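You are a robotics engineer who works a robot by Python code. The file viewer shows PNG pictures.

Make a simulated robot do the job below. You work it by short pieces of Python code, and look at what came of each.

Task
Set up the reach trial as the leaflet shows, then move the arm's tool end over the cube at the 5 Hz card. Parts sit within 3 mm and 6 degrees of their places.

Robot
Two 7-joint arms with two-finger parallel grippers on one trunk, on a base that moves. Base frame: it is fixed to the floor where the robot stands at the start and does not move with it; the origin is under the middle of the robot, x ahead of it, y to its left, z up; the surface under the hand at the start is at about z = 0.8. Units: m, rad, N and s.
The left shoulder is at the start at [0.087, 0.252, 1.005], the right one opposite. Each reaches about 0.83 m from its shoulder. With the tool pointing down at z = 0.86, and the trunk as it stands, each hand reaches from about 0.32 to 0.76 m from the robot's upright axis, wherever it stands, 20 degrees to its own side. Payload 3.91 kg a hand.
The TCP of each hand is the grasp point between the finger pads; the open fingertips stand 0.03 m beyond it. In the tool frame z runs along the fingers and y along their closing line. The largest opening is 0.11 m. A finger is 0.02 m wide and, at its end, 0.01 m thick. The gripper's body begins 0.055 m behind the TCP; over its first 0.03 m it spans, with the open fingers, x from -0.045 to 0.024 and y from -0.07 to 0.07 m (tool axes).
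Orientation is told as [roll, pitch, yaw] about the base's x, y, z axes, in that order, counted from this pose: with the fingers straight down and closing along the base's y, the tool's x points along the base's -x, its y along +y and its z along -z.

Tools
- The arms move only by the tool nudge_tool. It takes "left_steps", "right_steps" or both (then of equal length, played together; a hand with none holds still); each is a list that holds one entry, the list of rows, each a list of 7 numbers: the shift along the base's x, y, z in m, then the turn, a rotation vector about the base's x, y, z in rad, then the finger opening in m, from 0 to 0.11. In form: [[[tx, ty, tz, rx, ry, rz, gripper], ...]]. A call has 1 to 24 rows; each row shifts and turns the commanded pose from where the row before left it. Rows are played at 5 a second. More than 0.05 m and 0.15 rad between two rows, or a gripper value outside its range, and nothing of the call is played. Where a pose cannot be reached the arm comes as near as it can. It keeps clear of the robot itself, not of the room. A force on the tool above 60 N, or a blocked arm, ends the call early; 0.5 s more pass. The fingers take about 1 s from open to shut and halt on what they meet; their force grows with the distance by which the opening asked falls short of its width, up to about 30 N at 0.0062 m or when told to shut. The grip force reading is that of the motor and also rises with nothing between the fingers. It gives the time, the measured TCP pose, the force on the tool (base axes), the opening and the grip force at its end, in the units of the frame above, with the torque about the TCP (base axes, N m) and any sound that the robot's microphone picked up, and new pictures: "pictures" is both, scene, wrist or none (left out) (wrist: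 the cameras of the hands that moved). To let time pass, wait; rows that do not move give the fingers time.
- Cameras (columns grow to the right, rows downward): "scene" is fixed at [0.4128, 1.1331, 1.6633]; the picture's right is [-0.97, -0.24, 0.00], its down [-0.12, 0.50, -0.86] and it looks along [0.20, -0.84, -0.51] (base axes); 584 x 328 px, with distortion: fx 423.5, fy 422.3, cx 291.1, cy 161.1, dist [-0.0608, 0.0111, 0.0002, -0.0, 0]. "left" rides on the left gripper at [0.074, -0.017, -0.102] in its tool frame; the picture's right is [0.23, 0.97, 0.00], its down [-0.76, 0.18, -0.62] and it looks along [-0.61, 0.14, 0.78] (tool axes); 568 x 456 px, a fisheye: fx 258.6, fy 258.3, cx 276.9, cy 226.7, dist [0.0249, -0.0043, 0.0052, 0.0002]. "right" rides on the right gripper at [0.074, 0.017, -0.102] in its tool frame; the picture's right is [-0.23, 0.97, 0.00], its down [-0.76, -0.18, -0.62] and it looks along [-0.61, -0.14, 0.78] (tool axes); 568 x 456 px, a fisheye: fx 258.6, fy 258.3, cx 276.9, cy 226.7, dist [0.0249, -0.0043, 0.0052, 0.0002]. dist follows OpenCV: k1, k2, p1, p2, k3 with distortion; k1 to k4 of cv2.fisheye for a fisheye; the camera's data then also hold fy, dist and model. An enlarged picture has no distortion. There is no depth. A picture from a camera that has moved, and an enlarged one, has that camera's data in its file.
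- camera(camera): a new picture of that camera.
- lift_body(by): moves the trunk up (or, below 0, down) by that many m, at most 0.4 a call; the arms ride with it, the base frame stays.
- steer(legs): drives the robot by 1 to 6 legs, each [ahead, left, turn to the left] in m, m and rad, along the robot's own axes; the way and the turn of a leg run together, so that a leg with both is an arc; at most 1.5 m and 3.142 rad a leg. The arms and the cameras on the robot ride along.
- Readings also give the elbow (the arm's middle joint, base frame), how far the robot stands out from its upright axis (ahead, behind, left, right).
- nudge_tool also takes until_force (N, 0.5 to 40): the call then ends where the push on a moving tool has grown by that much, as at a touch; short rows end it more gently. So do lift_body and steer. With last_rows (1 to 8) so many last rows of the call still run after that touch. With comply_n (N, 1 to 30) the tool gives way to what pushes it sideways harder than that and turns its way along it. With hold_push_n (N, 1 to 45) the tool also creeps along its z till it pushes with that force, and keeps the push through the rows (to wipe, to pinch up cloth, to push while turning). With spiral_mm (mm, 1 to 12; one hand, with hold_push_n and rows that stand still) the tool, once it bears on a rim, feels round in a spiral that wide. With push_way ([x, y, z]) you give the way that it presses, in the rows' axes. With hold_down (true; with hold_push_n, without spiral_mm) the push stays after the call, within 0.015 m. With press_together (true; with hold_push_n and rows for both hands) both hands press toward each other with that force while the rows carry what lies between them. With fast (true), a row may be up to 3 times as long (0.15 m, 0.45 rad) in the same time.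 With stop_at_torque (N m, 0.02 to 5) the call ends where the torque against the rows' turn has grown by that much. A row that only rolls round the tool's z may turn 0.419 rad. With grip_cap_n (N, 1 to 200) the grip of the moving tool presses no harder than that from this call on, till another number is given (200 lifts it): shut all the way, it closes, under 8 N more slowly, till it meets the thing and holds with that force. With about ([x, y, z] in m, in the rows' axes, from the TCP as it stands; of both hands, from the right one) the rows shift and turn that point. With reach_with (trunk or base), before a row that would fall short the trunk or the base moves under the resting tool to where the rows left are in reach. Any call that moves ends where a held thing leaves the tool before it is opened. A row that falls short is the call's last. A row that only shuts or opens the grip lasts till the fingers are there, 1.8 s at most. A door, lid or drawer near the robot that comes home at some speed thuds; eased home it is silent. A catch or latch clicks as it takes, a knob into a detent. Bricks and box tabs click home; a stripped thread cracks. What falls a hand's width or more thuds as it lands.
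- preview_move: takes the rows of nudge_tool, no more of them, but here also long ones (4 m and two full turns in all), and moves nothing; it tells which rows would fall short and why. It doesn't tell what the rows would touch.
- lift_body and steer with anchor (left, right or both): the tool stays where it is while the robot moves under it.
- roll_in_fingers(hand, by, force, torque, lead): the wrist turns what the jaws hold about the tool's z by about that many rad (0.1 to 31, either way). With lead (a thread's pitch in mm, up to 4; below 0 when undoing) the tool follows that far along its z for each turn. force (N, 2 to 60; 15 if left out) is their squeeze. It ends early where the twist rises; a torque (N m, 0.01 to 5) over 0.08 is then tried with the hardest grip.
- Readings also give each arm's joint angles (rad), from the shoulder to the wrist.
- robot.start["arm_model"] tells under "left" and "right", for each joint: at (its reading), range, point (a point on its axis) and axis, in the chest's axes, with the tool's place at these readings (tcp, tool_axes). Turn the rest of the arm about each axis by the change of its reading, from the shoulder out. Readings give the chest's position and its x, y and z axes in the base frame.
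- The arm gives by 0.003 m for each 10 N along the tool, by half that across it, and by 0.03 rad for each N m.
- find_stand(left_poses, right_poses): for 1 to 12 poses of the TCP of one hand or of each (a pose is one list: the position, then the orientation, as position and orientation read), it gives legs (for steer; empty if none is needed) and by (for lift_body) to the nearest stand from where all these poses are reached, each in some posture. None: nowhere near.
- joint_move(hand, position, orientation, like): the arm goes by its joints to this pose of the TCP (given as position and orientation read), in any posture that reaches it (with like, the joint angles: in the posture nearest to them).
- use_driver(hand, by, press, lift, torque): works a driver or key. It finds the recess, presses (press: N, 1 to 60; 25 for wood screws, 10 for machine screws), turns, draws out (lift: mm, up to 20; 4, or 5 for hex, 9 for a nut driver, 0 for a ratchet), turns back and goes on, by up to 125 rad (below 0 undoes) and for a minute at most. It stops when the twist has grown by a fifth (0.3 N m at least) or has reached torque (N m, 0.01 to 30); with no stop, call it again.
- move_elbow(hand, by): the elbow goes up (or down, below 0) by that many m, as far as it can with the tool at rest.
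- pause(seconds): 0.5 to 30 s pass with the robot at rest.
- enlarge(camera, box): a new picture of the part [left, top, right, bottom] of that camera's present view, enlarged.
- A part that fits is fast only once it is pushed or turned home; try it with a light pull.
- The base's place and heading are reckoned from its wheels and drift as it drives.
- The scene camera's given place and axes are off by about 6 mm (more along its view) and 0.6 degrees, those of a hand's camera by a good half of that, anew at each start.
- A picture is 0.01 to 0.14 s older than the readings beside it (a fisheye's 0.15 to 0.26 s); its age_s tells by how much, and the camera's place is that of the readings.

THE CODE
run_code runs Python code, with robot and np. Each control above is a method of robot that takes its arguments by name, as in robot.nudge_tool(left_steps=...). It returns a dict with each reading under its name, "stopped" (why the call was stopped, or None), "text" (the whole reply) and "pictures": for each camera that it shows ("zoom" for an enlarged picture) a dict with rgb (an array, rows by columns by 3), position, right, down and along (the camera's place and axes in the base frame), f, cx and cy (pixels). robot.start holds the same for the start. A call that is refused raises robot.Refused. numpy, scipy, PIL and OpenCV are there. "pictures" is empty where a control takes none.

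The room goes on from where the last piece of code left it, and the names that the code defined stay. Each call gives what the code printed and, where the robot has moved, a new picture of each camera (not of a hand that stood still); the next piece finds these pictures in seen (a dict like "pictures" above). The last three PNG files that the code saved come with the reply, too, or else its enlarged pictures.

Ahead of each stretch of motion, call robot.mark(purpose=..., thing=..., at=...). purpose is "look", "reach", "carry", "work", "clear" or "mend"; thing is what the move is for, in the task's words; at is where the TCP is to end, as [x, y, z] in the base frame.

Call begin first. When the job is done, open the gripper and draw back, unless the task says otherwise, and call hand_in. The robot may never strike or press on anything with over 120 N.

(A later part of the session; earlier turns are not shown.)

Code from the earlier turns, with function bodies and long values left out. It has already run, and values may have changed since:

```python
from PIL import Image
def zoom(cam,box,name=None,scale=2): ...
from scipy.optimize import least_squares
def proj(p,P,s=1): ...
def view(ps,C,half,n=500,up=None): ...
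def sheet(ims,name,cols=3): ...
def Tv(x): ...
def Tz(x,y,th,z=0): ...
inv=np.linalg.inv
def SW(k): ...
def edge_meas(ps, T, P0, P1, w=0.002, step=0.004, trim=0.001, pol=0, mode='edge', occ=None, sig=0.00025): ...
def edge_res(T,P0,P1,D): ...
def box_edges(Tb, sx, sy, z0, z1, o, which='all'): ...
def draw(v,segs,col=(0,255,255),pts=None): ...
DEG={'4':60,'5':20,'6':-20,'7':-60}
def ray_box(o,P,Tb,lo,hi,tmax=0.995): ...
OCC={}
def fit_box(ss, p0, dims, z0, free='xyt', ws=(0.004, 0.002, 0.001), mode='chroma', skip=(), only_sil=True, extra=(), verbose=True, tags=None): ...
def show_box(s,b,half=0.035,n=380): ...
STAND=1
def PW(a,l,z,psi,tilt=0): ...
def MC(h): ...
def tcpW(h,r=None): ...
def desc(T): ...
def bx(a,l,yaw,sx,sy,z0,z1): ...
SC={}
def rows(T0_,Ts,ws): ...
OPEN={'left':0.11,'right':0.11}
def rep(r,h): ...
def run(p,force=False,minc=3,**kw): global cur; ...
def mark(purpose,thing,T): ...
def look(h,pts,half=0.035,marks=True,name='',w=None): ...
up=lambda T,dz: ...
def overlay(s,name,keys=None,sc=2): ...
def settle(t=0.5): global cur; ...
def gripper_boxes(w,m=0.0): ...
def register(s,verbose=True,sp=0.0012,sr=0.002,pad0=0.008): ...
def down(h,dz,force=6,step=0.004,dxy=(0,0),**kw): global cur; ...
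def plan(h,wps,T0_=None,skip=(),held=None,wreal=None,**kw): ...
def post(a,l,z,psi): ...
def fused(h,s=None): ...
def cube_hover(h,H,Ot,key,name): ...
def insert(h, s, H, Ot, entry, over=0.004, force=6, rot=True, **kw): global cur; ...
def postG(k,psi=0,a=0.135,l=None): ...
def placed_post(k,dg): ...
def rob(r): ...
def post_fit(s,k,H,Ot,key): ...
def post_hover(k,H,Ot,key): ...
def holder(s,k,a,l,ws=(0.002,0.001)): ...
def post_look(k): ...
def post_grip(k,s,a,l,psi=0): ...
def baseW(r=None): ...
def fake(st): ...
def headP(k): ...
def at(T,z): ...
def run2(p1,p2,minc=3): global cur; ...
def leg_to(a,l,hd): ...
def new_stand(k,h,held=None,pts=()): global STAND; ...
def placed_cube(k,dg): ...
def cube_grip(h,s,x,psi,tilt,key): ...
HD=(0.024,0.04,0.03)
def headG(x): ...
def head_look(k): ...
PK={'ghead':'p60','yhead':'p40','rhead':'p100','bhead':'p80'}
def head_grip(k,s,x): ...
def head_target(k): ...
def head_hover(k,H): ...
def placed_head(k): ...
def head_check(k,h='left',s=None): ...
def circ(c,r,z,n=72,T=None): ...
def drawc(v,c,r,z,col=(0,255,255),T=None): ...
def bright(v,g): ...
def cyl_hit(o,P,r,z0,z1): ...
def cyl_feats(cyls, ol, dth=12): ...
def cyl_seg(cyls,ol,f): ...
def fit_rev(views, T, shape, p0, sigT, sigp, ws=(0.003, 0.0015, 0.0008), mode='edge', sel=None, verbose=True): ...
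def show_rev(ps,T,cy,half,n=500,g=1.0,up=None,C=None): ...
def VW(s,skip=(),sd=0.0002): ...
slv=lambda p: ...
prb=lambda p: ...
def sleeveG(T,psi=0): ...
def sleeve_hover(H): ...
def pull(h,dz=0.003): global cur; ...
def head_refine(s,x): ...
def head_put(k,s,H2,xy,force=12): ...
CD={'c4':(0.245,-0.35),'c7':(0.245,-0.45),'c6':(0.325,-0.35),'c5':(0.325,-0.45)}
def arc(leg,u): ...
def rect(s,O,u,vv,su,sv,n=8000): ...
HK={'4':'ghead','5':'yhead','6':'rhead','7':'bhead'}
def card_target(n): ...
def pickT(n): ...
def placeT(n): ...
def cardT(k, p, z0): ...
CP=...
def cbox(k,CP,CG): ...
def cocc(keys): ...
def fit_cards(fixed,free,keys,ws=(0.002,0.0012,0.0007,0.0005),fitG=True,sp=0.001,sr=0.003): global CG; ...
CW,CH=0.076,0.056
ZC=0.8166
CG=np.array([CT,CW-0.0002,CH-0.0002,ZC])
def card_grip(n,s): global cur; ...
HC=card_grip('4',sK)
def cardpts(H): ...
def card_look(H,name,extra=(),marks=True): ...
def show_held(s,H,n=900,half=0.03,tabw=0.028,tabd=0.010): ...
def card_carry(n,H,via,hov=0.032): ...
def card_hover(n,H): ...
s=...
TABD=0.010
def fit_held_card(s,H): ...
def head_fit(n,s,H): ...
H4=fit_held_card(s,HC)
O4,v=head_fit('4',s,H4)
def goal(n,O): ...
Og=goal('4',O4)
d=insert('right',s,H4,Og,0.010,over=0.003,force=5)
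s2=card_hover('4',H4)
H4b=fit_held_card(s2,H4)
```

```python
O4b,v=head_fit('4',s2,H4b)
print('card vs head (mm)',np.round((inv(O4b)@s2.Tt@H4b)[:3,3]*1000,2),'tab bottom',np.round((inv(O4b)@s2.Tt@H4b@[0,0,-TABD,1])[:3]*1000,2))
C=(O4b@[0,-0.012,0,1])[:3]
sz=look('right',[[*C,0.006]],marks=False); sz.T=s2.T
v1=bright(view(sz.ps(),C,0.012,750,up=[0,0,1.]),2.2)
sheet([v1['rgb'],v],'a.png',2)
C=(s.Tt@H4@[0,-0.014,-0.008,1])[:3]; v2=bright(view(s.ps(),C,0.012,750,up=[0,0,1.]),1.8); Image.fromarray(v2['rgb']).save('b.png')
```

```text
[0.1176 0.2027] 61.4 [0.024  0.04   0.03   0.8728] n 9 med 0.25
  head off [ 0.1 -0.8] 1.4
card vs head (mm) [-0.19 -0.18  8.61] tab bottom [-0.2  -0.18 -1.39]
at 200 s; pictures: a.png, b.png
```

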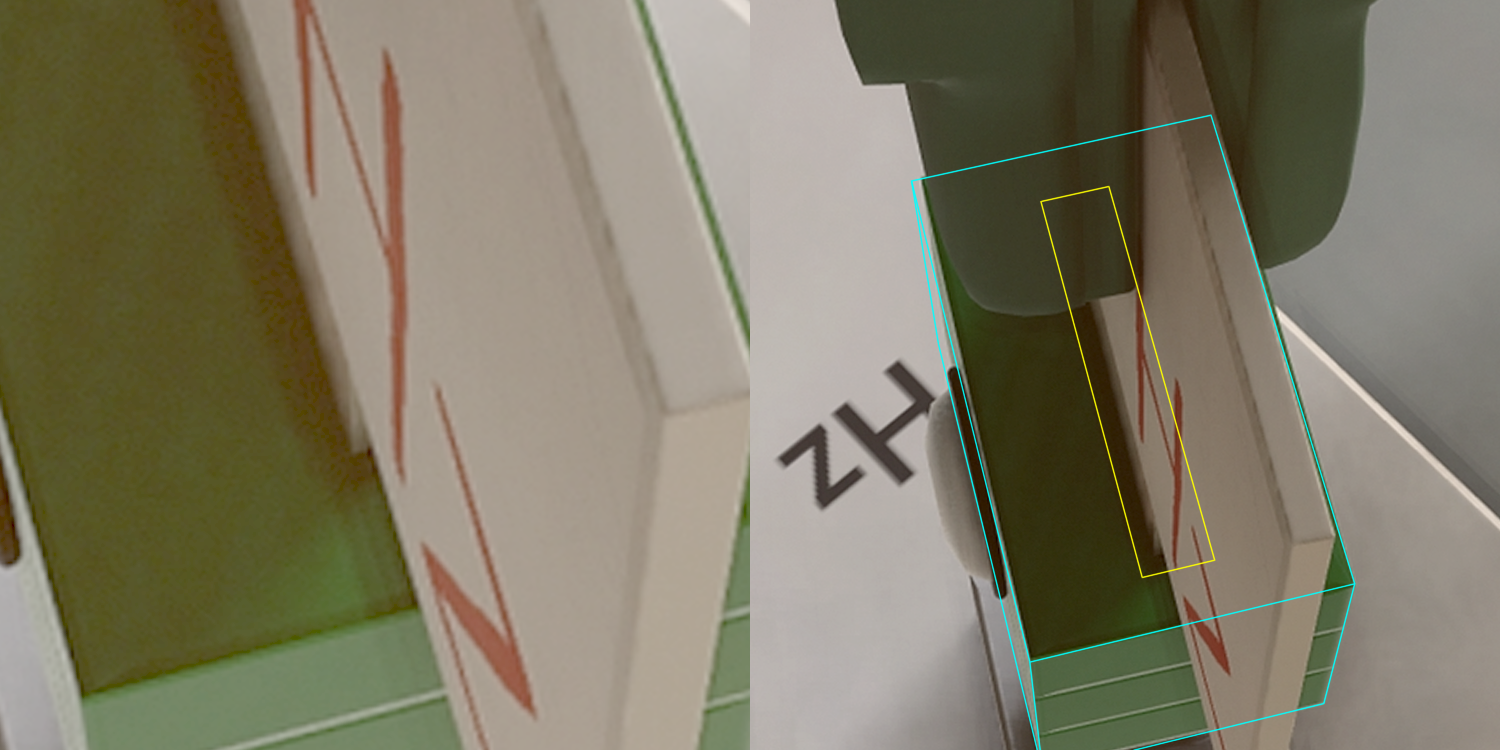

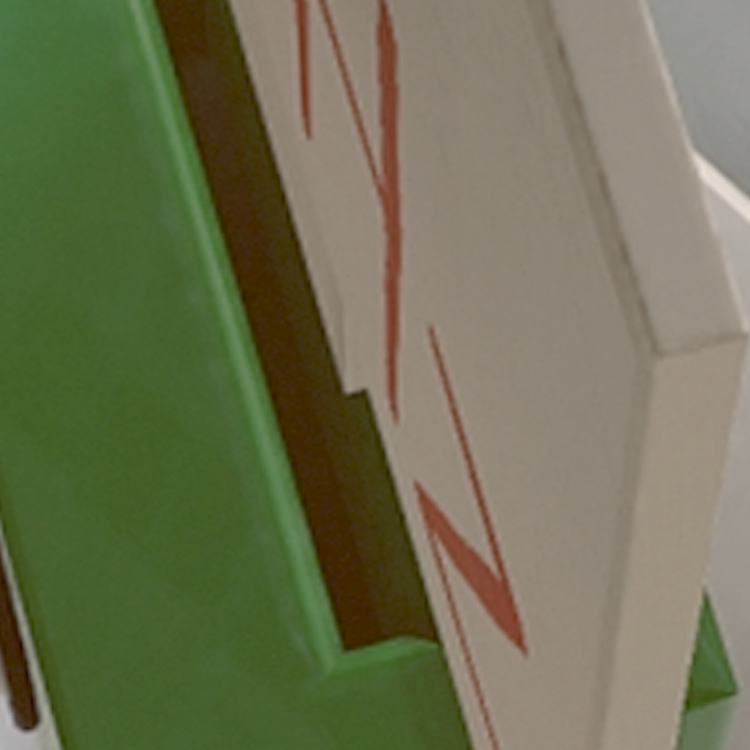

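```python
dx=(Og[:3,:3]@np.array([0.0004,0.0002,0]))[:2]
down('right',0.0115,force=10,step=0.002,dxy=dx)
s2=card_hover('4',H4); H4b=fit_held_card(s2,H4)
print('card vs seat (mm)',np.round((inv(Og)@s2.Tt@H4b)[:3,3]*1000,2))
O4b,v=head_fit('4',s2,H4b)
sheet([bright(dict(rgb=show_held(s2,H4b,750)[0]),1.6),v],'a.png',2)
```

```text
stopped: None | a 0.1170 l 0.2033 z 0.9575 roll -0.34 pitch 0.34 psi 150.38 | F [0.2, -1.3, 5.4] Tq [-0.04, 0.01, 0.01] w 0.001 gf 29.9 
  q [2.091, 0.197, -1.703, 1.429, 1.66, -1.466, -1.005] elbow [ 0.101 -0.104  1.177]
  >> right joints allow a turn about the tool's z of: [4.014, -1.92]
  went down 0.0080
reg ['E', 'D', 'C'] {'F4': 1, 'S4': 3, 'F5': 1, 'B': 22, 'L4': 8, 'L5': 8, 'L6': 8, 'L7': 7} med 0.32 dev [-1.7  0.6  1.3 -1.8  0.2  2.6] 
  tool: a 0.1178 l 0.2028 z 0.9584 roll -0.08 pitch 0.19 psi 150.34
  read: a 0.1170 l 0.2033 z 0.9575 roll -0.34 pitch 0.34 psi 150.38
held [-0.   0.2 -0.2  1.   1.8  1.9] [(0, 6), (1, 6), (2, 13), (3, 13), (4, 5), (5, 3), (6, 3)] med 0.28
card vs seat (mm) [-0.21 -0.19 -0.86]
[0.1174 0.2028] 62.2 [0.024  0.04   0.03   0.8728] n 8 med 0.22
  head off [-0.1 -0.7] 2.2
at 202 s; pictures: scene, right, a.png
```

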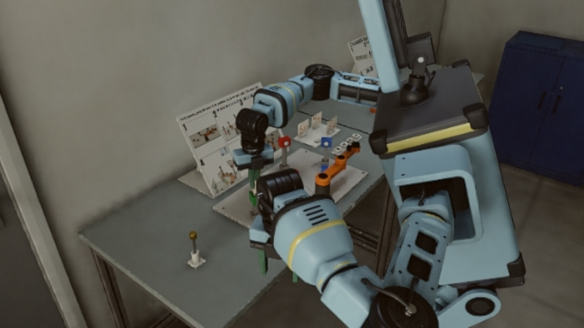

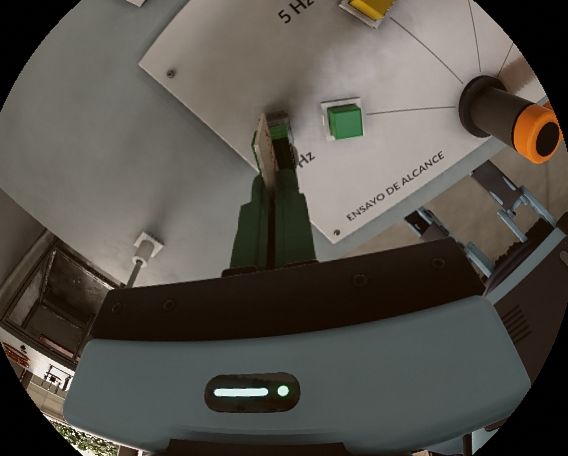

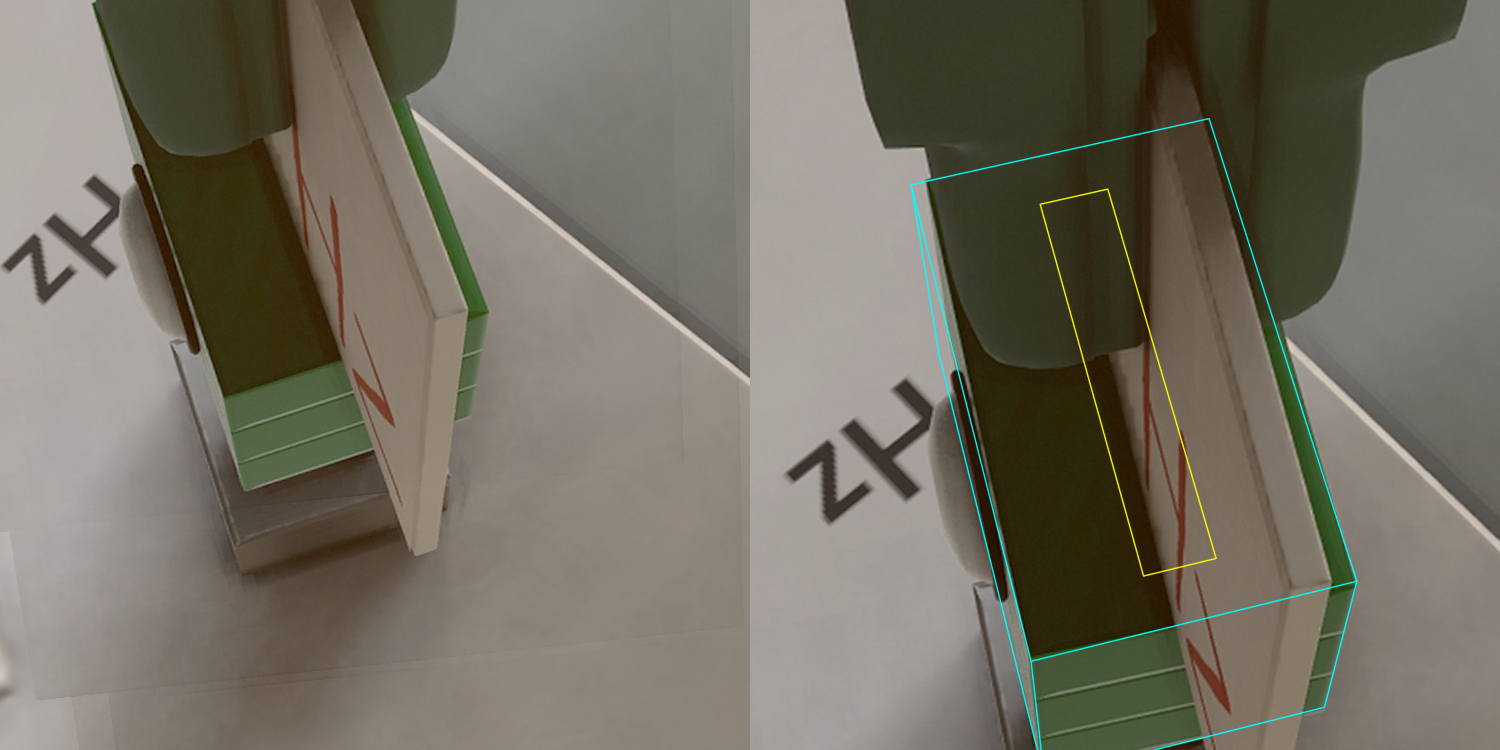

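```python
mark('work','4 Hz card',Og@inv(H4))
cur=robot.nudge_tool(right_steps=[[[0,0,-0.0025,0,0,0,0.0],[0,0,0,0,0,0,0.0],[0,0,0,0,0,0,0.0]]]); rep(cur,'right')
s2=card_hover('4',H4); H4b=fit_held_card(s2,H4)
print('card vs seat (mm)',np.round((inv(Og)@s2.Tt@H4b)[:3,3]*1000,2))
ps=robot.camera(camera='scene')['pictures']['scene']
uv=proj(ps,(inv(SW(STAND))@Og)[:3,3])[0]; print(uv)
z=zoom('scene',[int(uv[0]-25),int(uv[1]-28),int(uv[0]+25),int(uv[1]+18)],'a.png',2)
```

```text
stopped: None | a 0.1171 l 0.2037 z 0.9574 roll -0.34 pitch 0.34 psi 150.38 | F [0.3, -0.1, 11.1] Tq [-0.09, -0.01, 0.0] w 0.001 gf 29.7 
  q [2.091, 0.197, -1.703, 1.428, 1.658, -1.466, -1.005] elbow [ 0.101 -0.102  1.176]
  >> right joints allow a turn about the tool's z of: [4.014, -1.92]
reg ['E', 'D', 'C'] {'F4': 1, 'S4': 3, 'F5': 1, 'B': 22, 'L4': 8, 'L5': 8, 'L6': 8, 'L7': 7} med 0.28 dev [-1.5  0.7  1.4 -2.1 -0.9  1.7] 
  tool: a 0.1178 l 0.2033 z 0.9582 roll -0.22 pitch 0.22 psi 150.33
  read: a 0.1171 l 0.2037 z 0.9574 roll -0.34 pitch 0.34 psi 150.38
held [-0.1  0.2 -0.3  1.1  2.5  1.7] [(0, 6), (1, 6), (2, 13), (3, 13), (4, 5), (5, 3), (6, 3)] med 0.28
card vs seat (mm) [ 0.3   0.04 -1.02]
[256.2684 198.3912]
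at 203 s; pictures: scene, a.png
```

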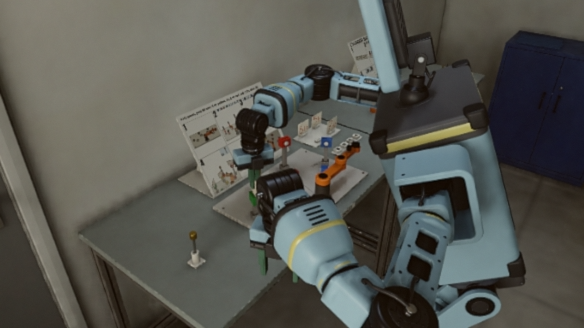

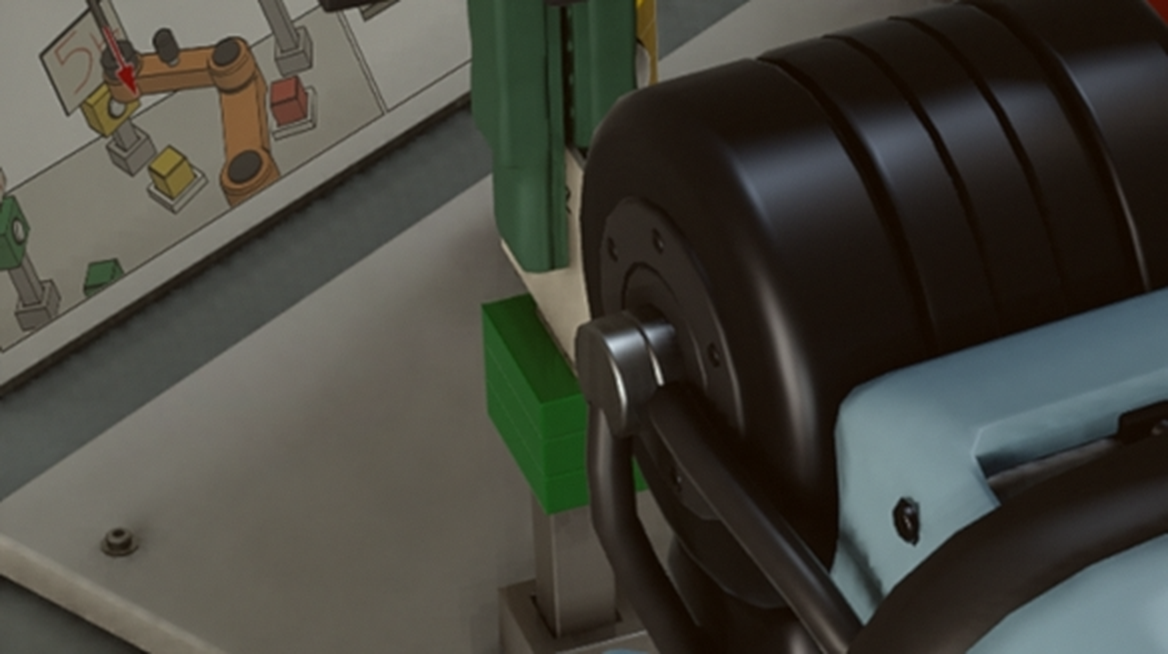

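```python
def card_release(n,unload):
    global cur
    O=card_target(n); mark('clear','%s Hz card'%n,up(tcpW('right'),0.05))
    cur=robot.nudge_tool(right_steps=[[[0,0,unload,0,0,0,0.0],[0,0,0,0,0,0,0.03]]]); OPEN['right']=0.03; rep(cur,'right')
    SC['c'+n]=bx(O[0,3],O[1,3],DEG[n],0.005,0.076,O[2,3],O[2,3]+0.056); OCC['c'+n]=[SC['c'+n]]
def card_reach(n,via):
    G=pickT(n); T0=tcpW('right')
    p=plan('right',[(up(T0,0.062),0.03)]+[(v,0.03) for v in via]+[(up(G,0.075),0.03),(up(G,0.015),0.03)],rc=0.025)
    mark('reach','%s Hz card'%n,G)
    return p
def card_pick_look(n,keys):
    a,l=CD['c'+n]
    s=look('right',[[a,l-0.0375,0.845,0.035],[a,l-0.0375,ZC,0.02],[a,l-0.0375,ZC+CH,0.015],[a,l+0.0375,ZC+CH,0.02],[a,l,ZC,0.03]]+[[*CD[k],0.84,0.045] for k in keys],name='pick'+n,marks=False)
    s.T=fused('right')@MC('right'); print('fused',desc(fused('right')))
    fit_cards([],s,keys,ws=(0.003,0.0015,0.0007,0.0005),fitG=False,sp=0.0015,sr=0.004)
    sheet([show_box(s,cbox(k,CP,CG),0.048,600) for k in keys],'a.png',min(2,len(keys)))
    return s
card_release('4',0.004)
p=card_reach('5',[PW(0.17,0.05,1.02,135),PW(0.25,-0.2,1.0,110)])
if run(p):
    settle(); sK=card_pick_look('5',['c5','c6','c7'])
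```

```text
stopped: None | a 0.1184 l 0.2027 z 0.9568 roll -0.34 pitch 0.34 psi 150.38 | F [0.0, 0.0, 0.8] Tq [-0.03, -0.01, -0.04] w 0.03 gf 0.1 
  q [2.089, 0.201, -1.703, 1.433, 1.656, -1.464, -1.004] elbow [ 0.105 -0.107  1.174]
  >> right joints allow a turn about the tool's z of: [4.014, -1.92]
19 rows; every row is in reach ; clearance {'fing/c4': (10.5, 3), 'fing/c5': (13.5, 54)} arm {} elbow end [ 0.024 -0.43   1.14 ] tight joints {}
stopped: None | a 0.3239 l -0.4510 z 0.8867 roll 0.00 pitch 0.06 psi 89.82 | F [-0.4, -0.1, -0.6] Tq [-0.01, 0.0, -0.01] w 0.03 gf 0.1 
  q [1.948, 1.248, -1.773, 0.892, 1.723, -1.354, -1.539] elbow [ 0.024 -0.43   1.138]
  >> right joints allow a turn about the tool's z of: [4.538, -1.396]
fused a 0.3251 l -0.4510 z 0.8873 roll -0.00 pitch 0.03 psi 89.83
n 174 med 0.25 dev [-0.2  0.6  1.2 -0.1  3.5  2.9] G [0.002  0.0758 0.0558 0.8166] {'c5': array([ -0.3,   0.4,   1. , -14.9]), 'c6': array([ 0. ,  0.2, -0.4, 22.4]), 'c7': array([ -0.2,   0.5,   0.1, -14.2])} 
 tool a 0.3251 l -0.4497 z 0.8868 roll 0.25 pitch -0.04 psi 89.83
at 208 s; pictures: scene, right, a.png
```

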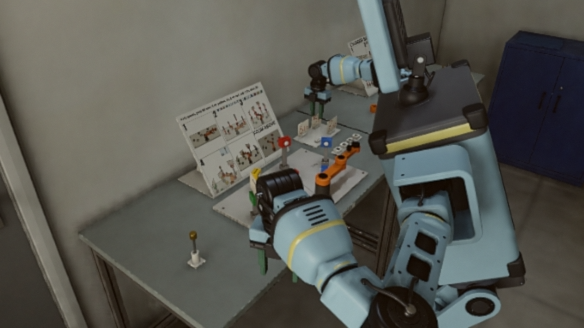

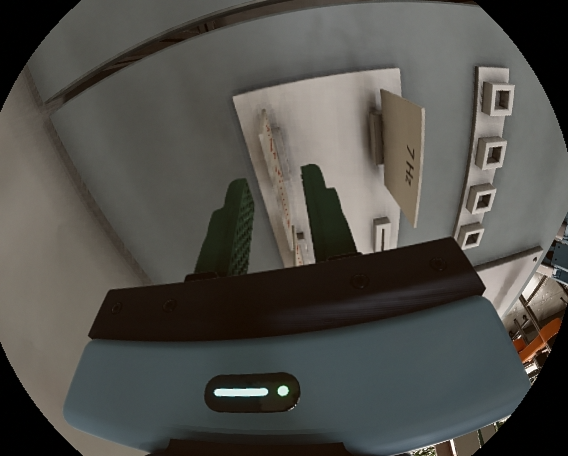

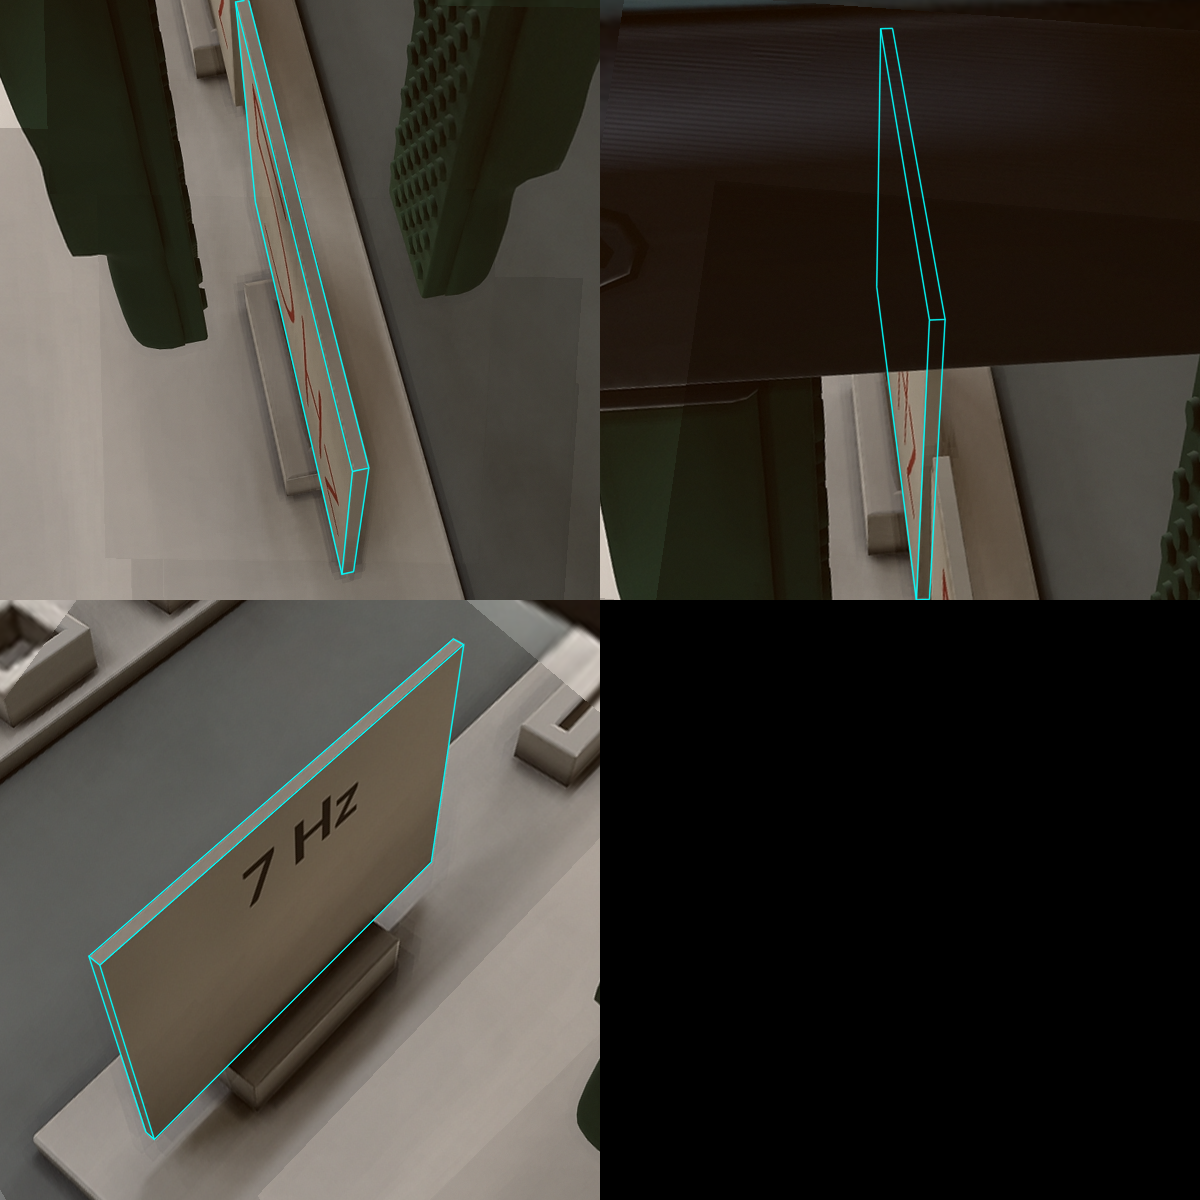

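```python
HC=card_grip('5',sK)
if 0.0005<cur['right_grip_width']<0.003 and card_carry('5',HC,[PW(0.27,-0.2,1.025,98),PW(0.24,-0.03,1.03,106)],hov=0.028):
    s=card_hover('5',HC); H5=fit_held_card(s,HC); O5,v=head_fit('5',s,H5)
    sheet([show_held(s,H5,750)[1],v],'a.png',2); overlay(s,'ov.png')
    print('tab now',np.round((inv(O5)@s.Tt@H5@[0,0,-TABD,1])[:3]*1000,2))
```

```text
stopped: None | a 0.3247 l -0.4496 z 0.8724 roll -0.57 pitch -0.23 psi 89.88 | F [1.1, -1.4, -0.7] Tq [-0.05, -0.11, 0.02] w 0.0011 gf 30.0 
  q [1.909, 1.248, -1.768, 0.897, 1.737, -1.312, -1.539] elbow [ 0.024 -0.43   1.135]
  >> right joints allow a turn about the tool's z of: [4.538, -1.396]
15 rows; every row is in reach ; clearance {'held/c6': (8.3, 4), 'held/yhead': (18.0, 44), 'held/crack': (18.0, 0)} arm {} elbow end [ 0.116 -0.209  1.174] tight joints {}
stopped: None | a 0.2200 l 0.0798 z 0.9672 roll 0.29 pitch -0.11 psi 110.05 | F [-0.7, 0.3, -1.2] Tq [-0.01, 0.02, -0.01] w 0.0011 gf 30.4 
  q [2.105, 0.517, -1.709, 1.447, 1.669, -1.492, -0.602] elbow [ 0.115 -0.208  1.18 ]
  >> right joints allow a turn about the tool's z of: [3.665, -2.269]
reg ['4', 'E', 'D', 'C', 'l4'] {'F4': 4, 'S4': 11, 'F5': 2, 'S5': 2, 'F6': 2, 'B': 23, 'L4': 8, 'L5': 8, 'L6': 8, 'L7': 8} med 0.58 dev [ 0.6 -1.2  0.9 -1.3 -0.6  3.7] 
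  tool: a 0.2193 l 0.0794 z 0.9676 roll 0.39 pitch -0.22 psi 109.85
  read: a 0.2200 l 0.0797 z 0.9672 roll 0.29 pitch -0.11 psi 110.05
held [-0.  -0.3  0.2 -3.5 -1.1  0.3] [(0, 6), (1, 6), (2, 13), (3, 13), (4, 5), (5, 3), (6, 3), (7, 3)] med 0.39
[0.2205 0.0795] 20.4 [0.024  0.04   0.03   0.8528] n 12 med 0.14
  head off [-0.3 -0.9] 0.4
tab now [-1.63  0.3  19.02]
at 214 s; pictures: scene, right, a.png, ov.png
```

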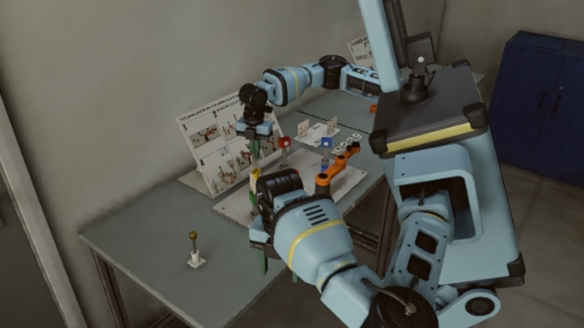

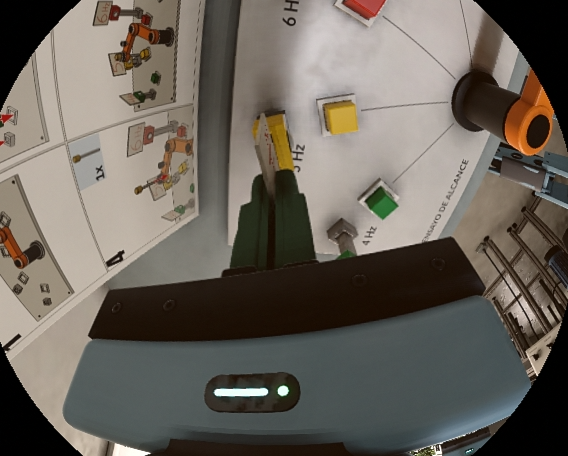

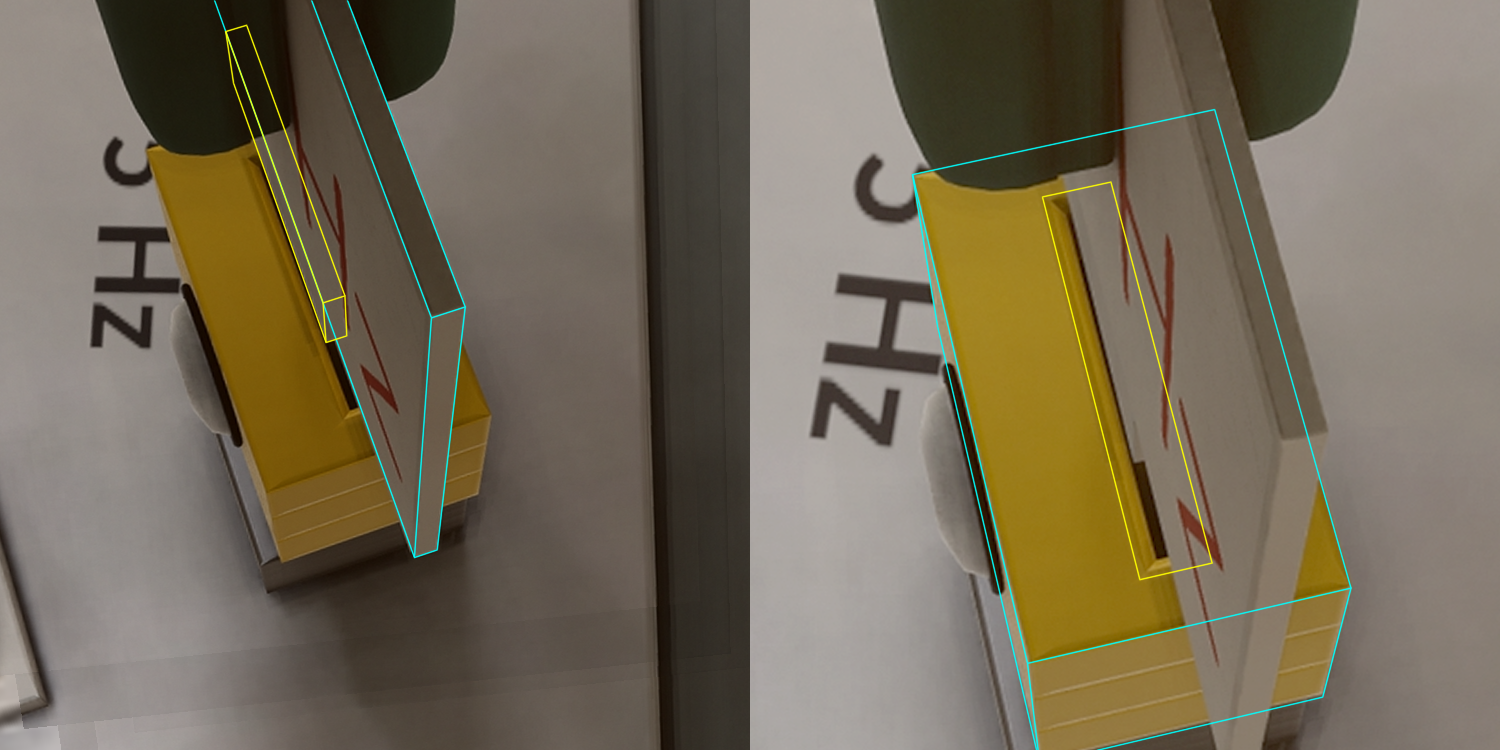

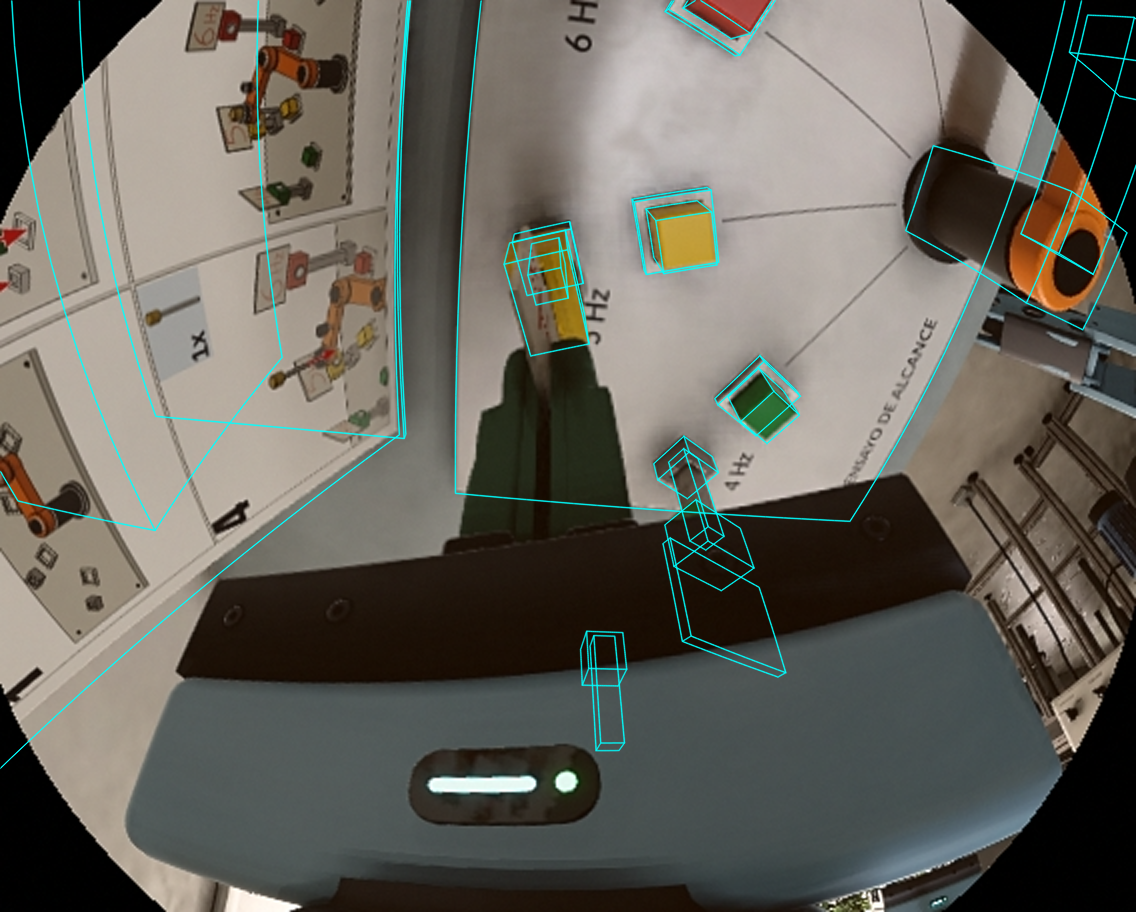

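```python
def card_insert(n,s,H,O,over=0.004,force=10):
    global cur
    N=card_target(n); Og=Tz(0.85*O[0,3]+0.15*N[0,3],0.85*O[1,3]+0.15*N[1,3],np.radians(DEG[n]),N[2,3]); G=Og@inv(H); h0=s.Tt[2,3]-G[2,3]
    hs=[h0-0.005]+list(np.linspace(h0-0.005,0.013,3)[1:])+list(np.linspace(0.013,-over,7)[1:])
    R_=rows(s.Tt,[up(G,x) for x in hs],[0.0]*len(hs))
    cur=robot.nudge_tool(right_steps=[R_],until_force=force); rep(cur,'right')
    s2=card_hover(n,H); Hb=fit_held_card(s2,H); e=(inv(Og)@s2.Tt@Hb)[:3,3]; print('card vs seat (mm)',np.round(e*1000,2))
    Ob,v=head_fit(n,s2,Hb); sheet([bright(dict(rgb=show_held(s2,Hb,750)[0]),1.6),v],'a.png',2)
    return Og,e
Og,e=card_insert('5',s,H5,O5)
```

```text
stopped: None | a 0.2218 l 0.0812 z 0.9376 roll -0.06 pitch 0.23 psi 110.10 | F [-0.3, 0.5, 6.9] Tq [0.09, 0.01, 0.0] w 0.0011 gf 30.0 
  q [2.053, 0.508, -1.721, 1.431, 1.625, -1.452, -0.604] elbow [ 0.118 -0.205  1.164]
  >> right joints allow a turn about the tool's z of: [3.665, -2.269]
reg ['D', 'C', 'l4'] {'F4': 4, 'S4': 7, 'F5': 2, 'S5': 2, 'F6': 2, 'B': 18, 'L4': 8, 'L5': 8, 'L6': 8, 'L7': 8} med 0.40 dev [ 0.6  0.6  1.6 -0.2  1.9  4.3] 
  tool: a 0.2211 l 0.0807 z 0.9381 roll 0.29 pitch 0.20 psi 109.87
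  read: a 0.2218 l 0.0812 z 0.9376 roll -0.06 pitch 0.23 psi 110.10
held [-0.1 -0.  -0.  -1.5  1.6  1.4] [(0, 6), (1, 6), (2, 13), (3, 13), (4, 5), (5, 3), (6, 3), (7, 3)] med 0.31
card vs seat (mm) [ 0.53  0.36 -0.49]
[0.2205 0.0803] 22.0 [0.024  0.04   0.03   0.8528] n 8 med 0.20
  head off [-0.3 -0.1] 2.0
at 216 s; pictures: scene, right, a.png
```

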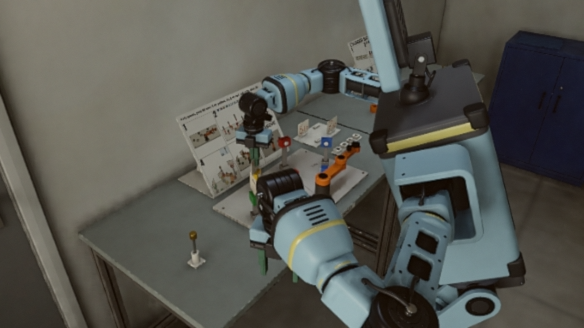

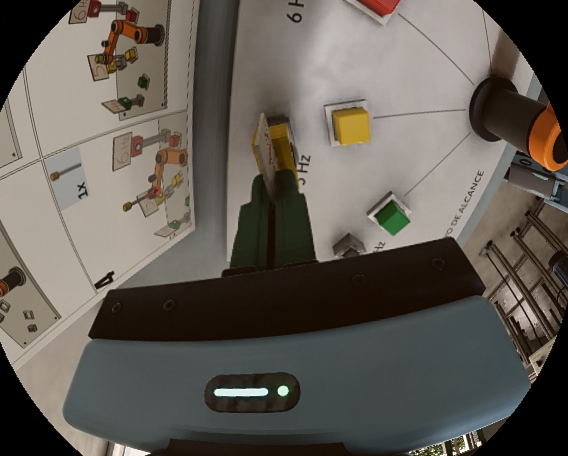

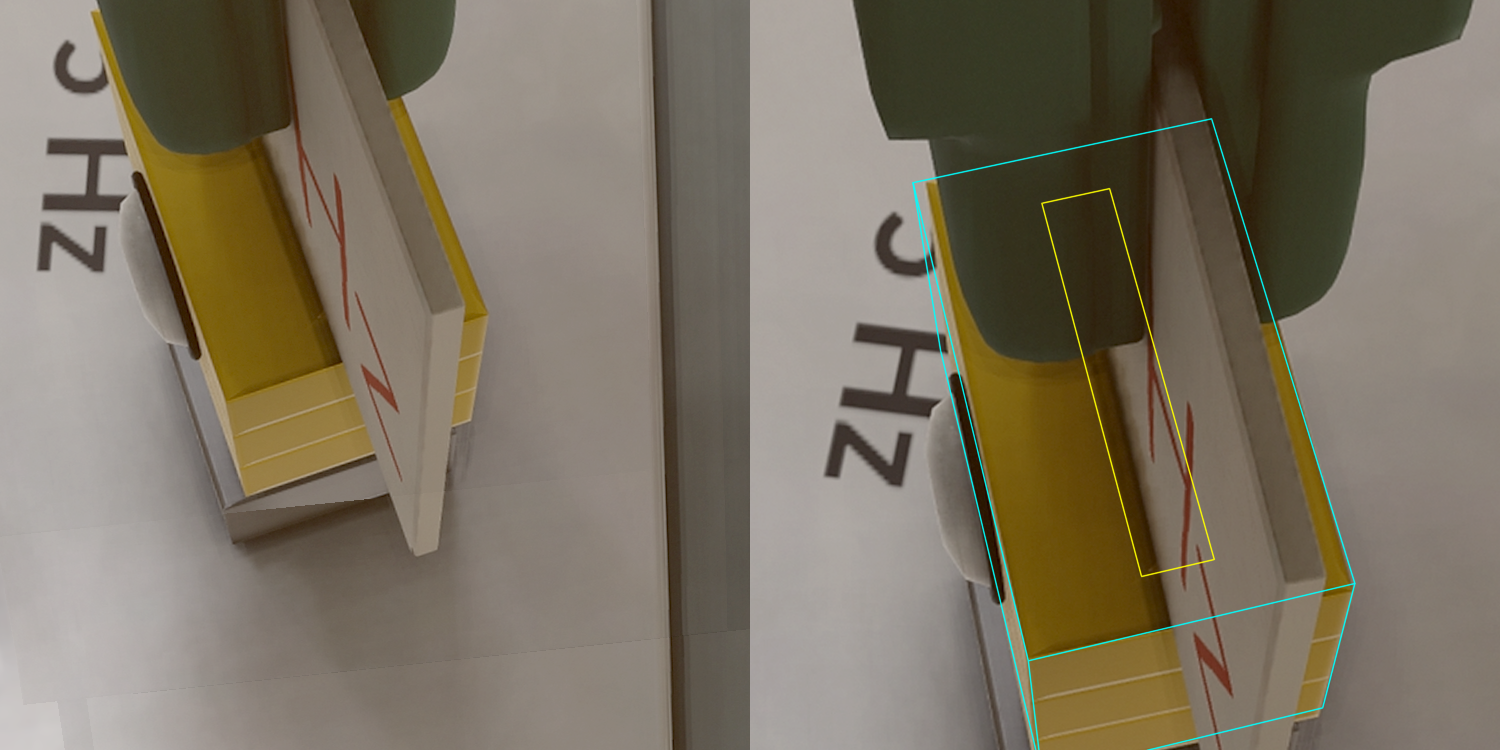

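```python
card_release('5',0.003)
p=card_reach('6',[PW(0.245,-0.06,1.005,104)])
if run(p):
    settle(); sK=card_pick_look('6',['c6','c7'])
    ps=robot.camera(camera='scene')['pictures']['scene']
    z=zoom('scene',[225,125,305,215],'b.png',2)
```

```text
stopped: None | a 0.2211 l 0.0795 z 0.9377 roll -0.06 pitch 0.23 psi 110.10 | F [0.8, 0.4, 0.3] Tq [0.02, -0.02, -0.04] w 0.0302 gf 0.1 
  q [2.053, 0.511, -1.721, 1.44, 1.623, -1.452, -0.6] elbow [ 0.116 -0.21   1.163]
  >> right joints allow a turn about the tool's z of: [3.665, -2.269]
14 rows; every row is in reach ; clearance {'fing/c5': (12.4, 2), 'fing/c6': (13.5, 39)} arm {} elbow end [ 0.032 -0.422  1.143] tight joints {}
stopped: None | a 0.3250 l -0.3489 z 0.8871 roll 0.00 pitch -0.23 psi 90.34 | F [-0.2, 0.3, 0.4] Tq [0.0, -0.05, -0.03] w 0.0302 gf 0.0 
  q [2.002, 1.215, -1.799, 1.164, 1.669, -1.349, -1.239] elbow [ 0.033 -0.421  1.142]
  >> right joints allow a turn about the tool's z of: [4.189, -1.745]
fused a 0.3250 l -0.3496 z 0.8881 roll 0.10 pitch -0.21 psi 90.18
n 109 med 0.33 dev [ 1.4  0.4 -0.6 -1.2 -2.   4.4] G [0.002  0.0758 0.0558 0.8166] {'c6': array([-0.2,  0.4, -4. , 18.1]), 'c7': array([  0.1,   0.3,  -1.7, -10.5])} 
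 tool a 0.3239 l -0.3493 z 0.8889 roll 0.16 pitch -0.29 psi 89.92
at 220 s; pictures: scene, right, a.png, b.png
```

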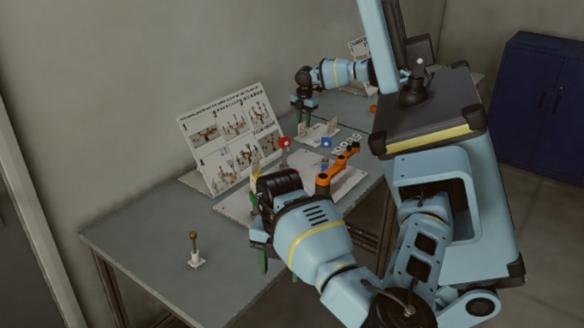

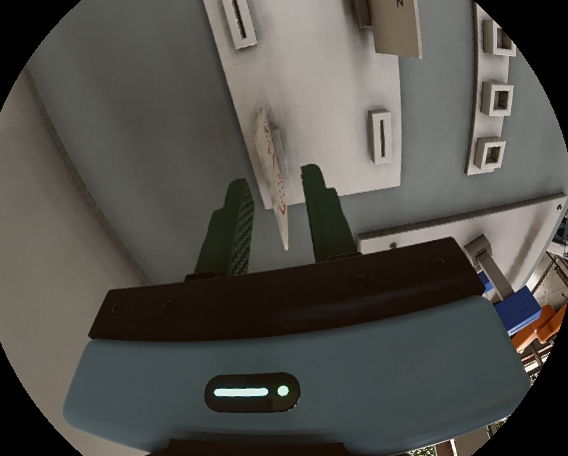

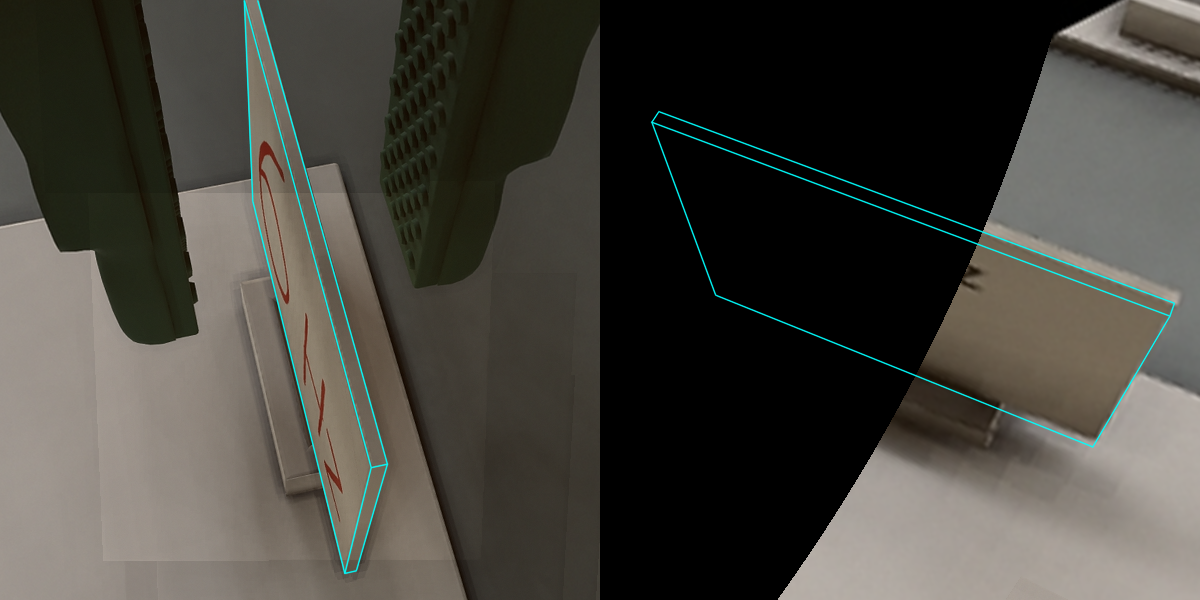

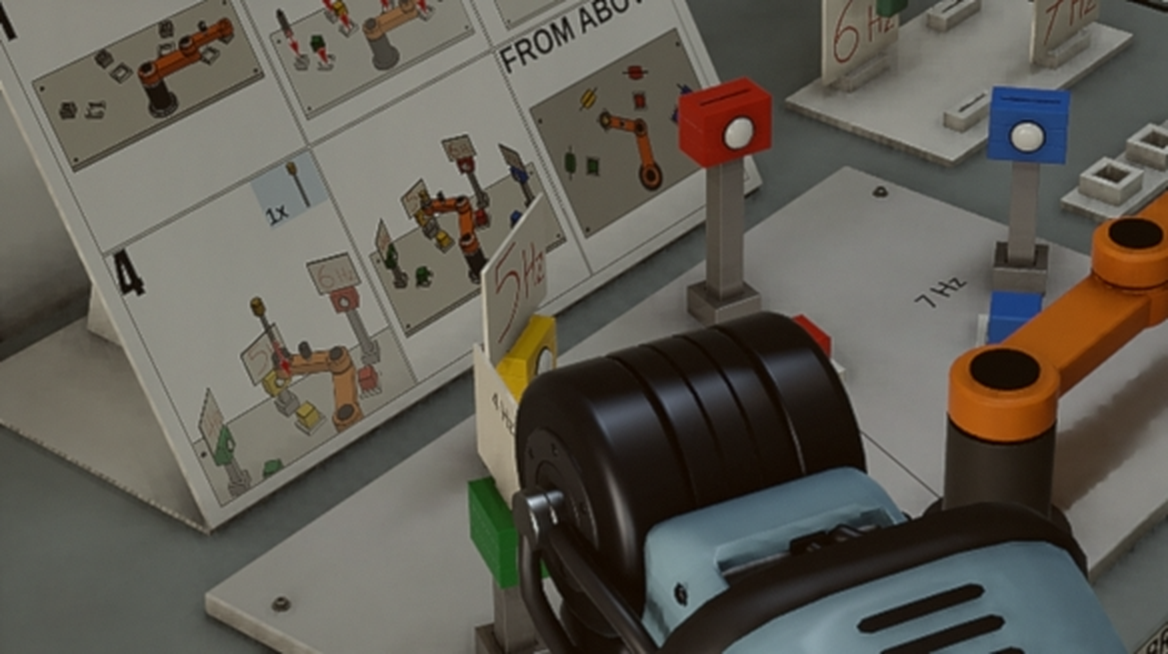

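```python
CP['c6']=np.array([0.0001,0.0002,-0.0005,0.0228]); CP['c7']=np.array([-0.0002,0.0004,0.0002,-0.015])
sK.T=fused('right')@MC('right'); fit_cards([],sK,['c6'],ws=(0.003,0.0015,0.0007,0.0005),fitG=False,sp=0.0015,sr=0.004)
HC=card_grip('6',sK)
Gp=card_target('6')@inv(HC)
if 0.0005<cur['right_grip_width']<0.003 and card_carry('6',HC,[PW(0.255,-0.18,1.035,77)],hov=0.028):
    s=card_hover('6',HC); H6=fit_held_card(s,HC); O6,v=head_fit('6',s,H6)
    sheet([show_held(s,H6,750)[1],v],'a.png',2)
    print('tab now',np.round((inv(O6)@s.Tt@H6@[0,0,-TABD,1])[:3]*1000,2))
```

```text
n 88 med 0.17 dev [ 0.  -0.2  1.   0.   4.   2.6] G [0.002  0.0758 0.0558 0.8166] {'c6': array([ 0.1,  0.2, -1.1, 20.8])} 
 tool a 0.3246 l -0.3491 z 0.8872 roll 0.37 pitch -0.27 psi 90.21
stopped: None | a 0.3253 l -0.3500 z 0.8732 roll -0.23 pitch 0.17 psi 89.82 | F [-0.7, -0.2, 0.0] Tq [-0.01, -0.01, 0.0] w 0.0012 gf 29.5 
  q [1.97, 1.208, -1.801, 1.157, 1.663, -1.312, -1.229] elbow [ 0.034 -0.417  1.137]
  >> right joints allow a turn about the tool's z of: [4.189, -1.745]
9 rows; every row is in reach ; clearance {'held/rhead': (18.0, 26), 'held/crack': (19.0, 0)} arm {} elbow end [ 0.075 -0.352  1.197] tight joints {}
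stopped: None | a 0.2211 l -0.0827 z 1.0271 roll 0.00 pitch 0.11 psi 70.23 | F [0.7, -0.3, 0.4] Tq [-0.01, -0.02, -0.01] w 0.0012 gf 29.7 
  q [2.243, 0.958, -1.702, 1.74, 1.712, -1.611, -0.052] elbow [ 0.075 -0.354  1.199]
  >> right joints allow a turn about the tool's z of: [2.967, -2.967]
reg ['4', 'E', 'D', 'l4', 'l5', 'l6', 'l7'] {'F4': 2, 'S4': 12, 'F5': 6, 'S5': 6, 'F6': 6, 'S6': 6, 'F7': 5, 'B': 24, 'L4': 8, 'L5': 8, 'L6': 8, 'L7': 8} med 0.50 dev [-0.7 -0.3  1.   1.3 -1.3  1.3] 
  tool: a 0.2211 l -0.0814 z 1.0269 roll 0.18 pitch -0.01 psi 70.21
  read: a 0.2210 l -0.0822 z 1.0269 roll 0.11 pitch -0.06 psi 70.28
held [-0.  -0.1 -0.4  3.2 -0.6 -0.3] [(0, 6), (1, 6), (2, 13), (3, 13), (4, 5), (5, 3), (6, 3), (7, 3)] med 0.23
[ 0.2204 -0.0813] -20.2 [0.024  0.04   0.03   0.9128] n 11 med 0.09
  head off [-0.4 -0.9] -0.2
tab now [ 0.42  0.13 17.74]
at 225 s; pictures: scene, right, a.png
```

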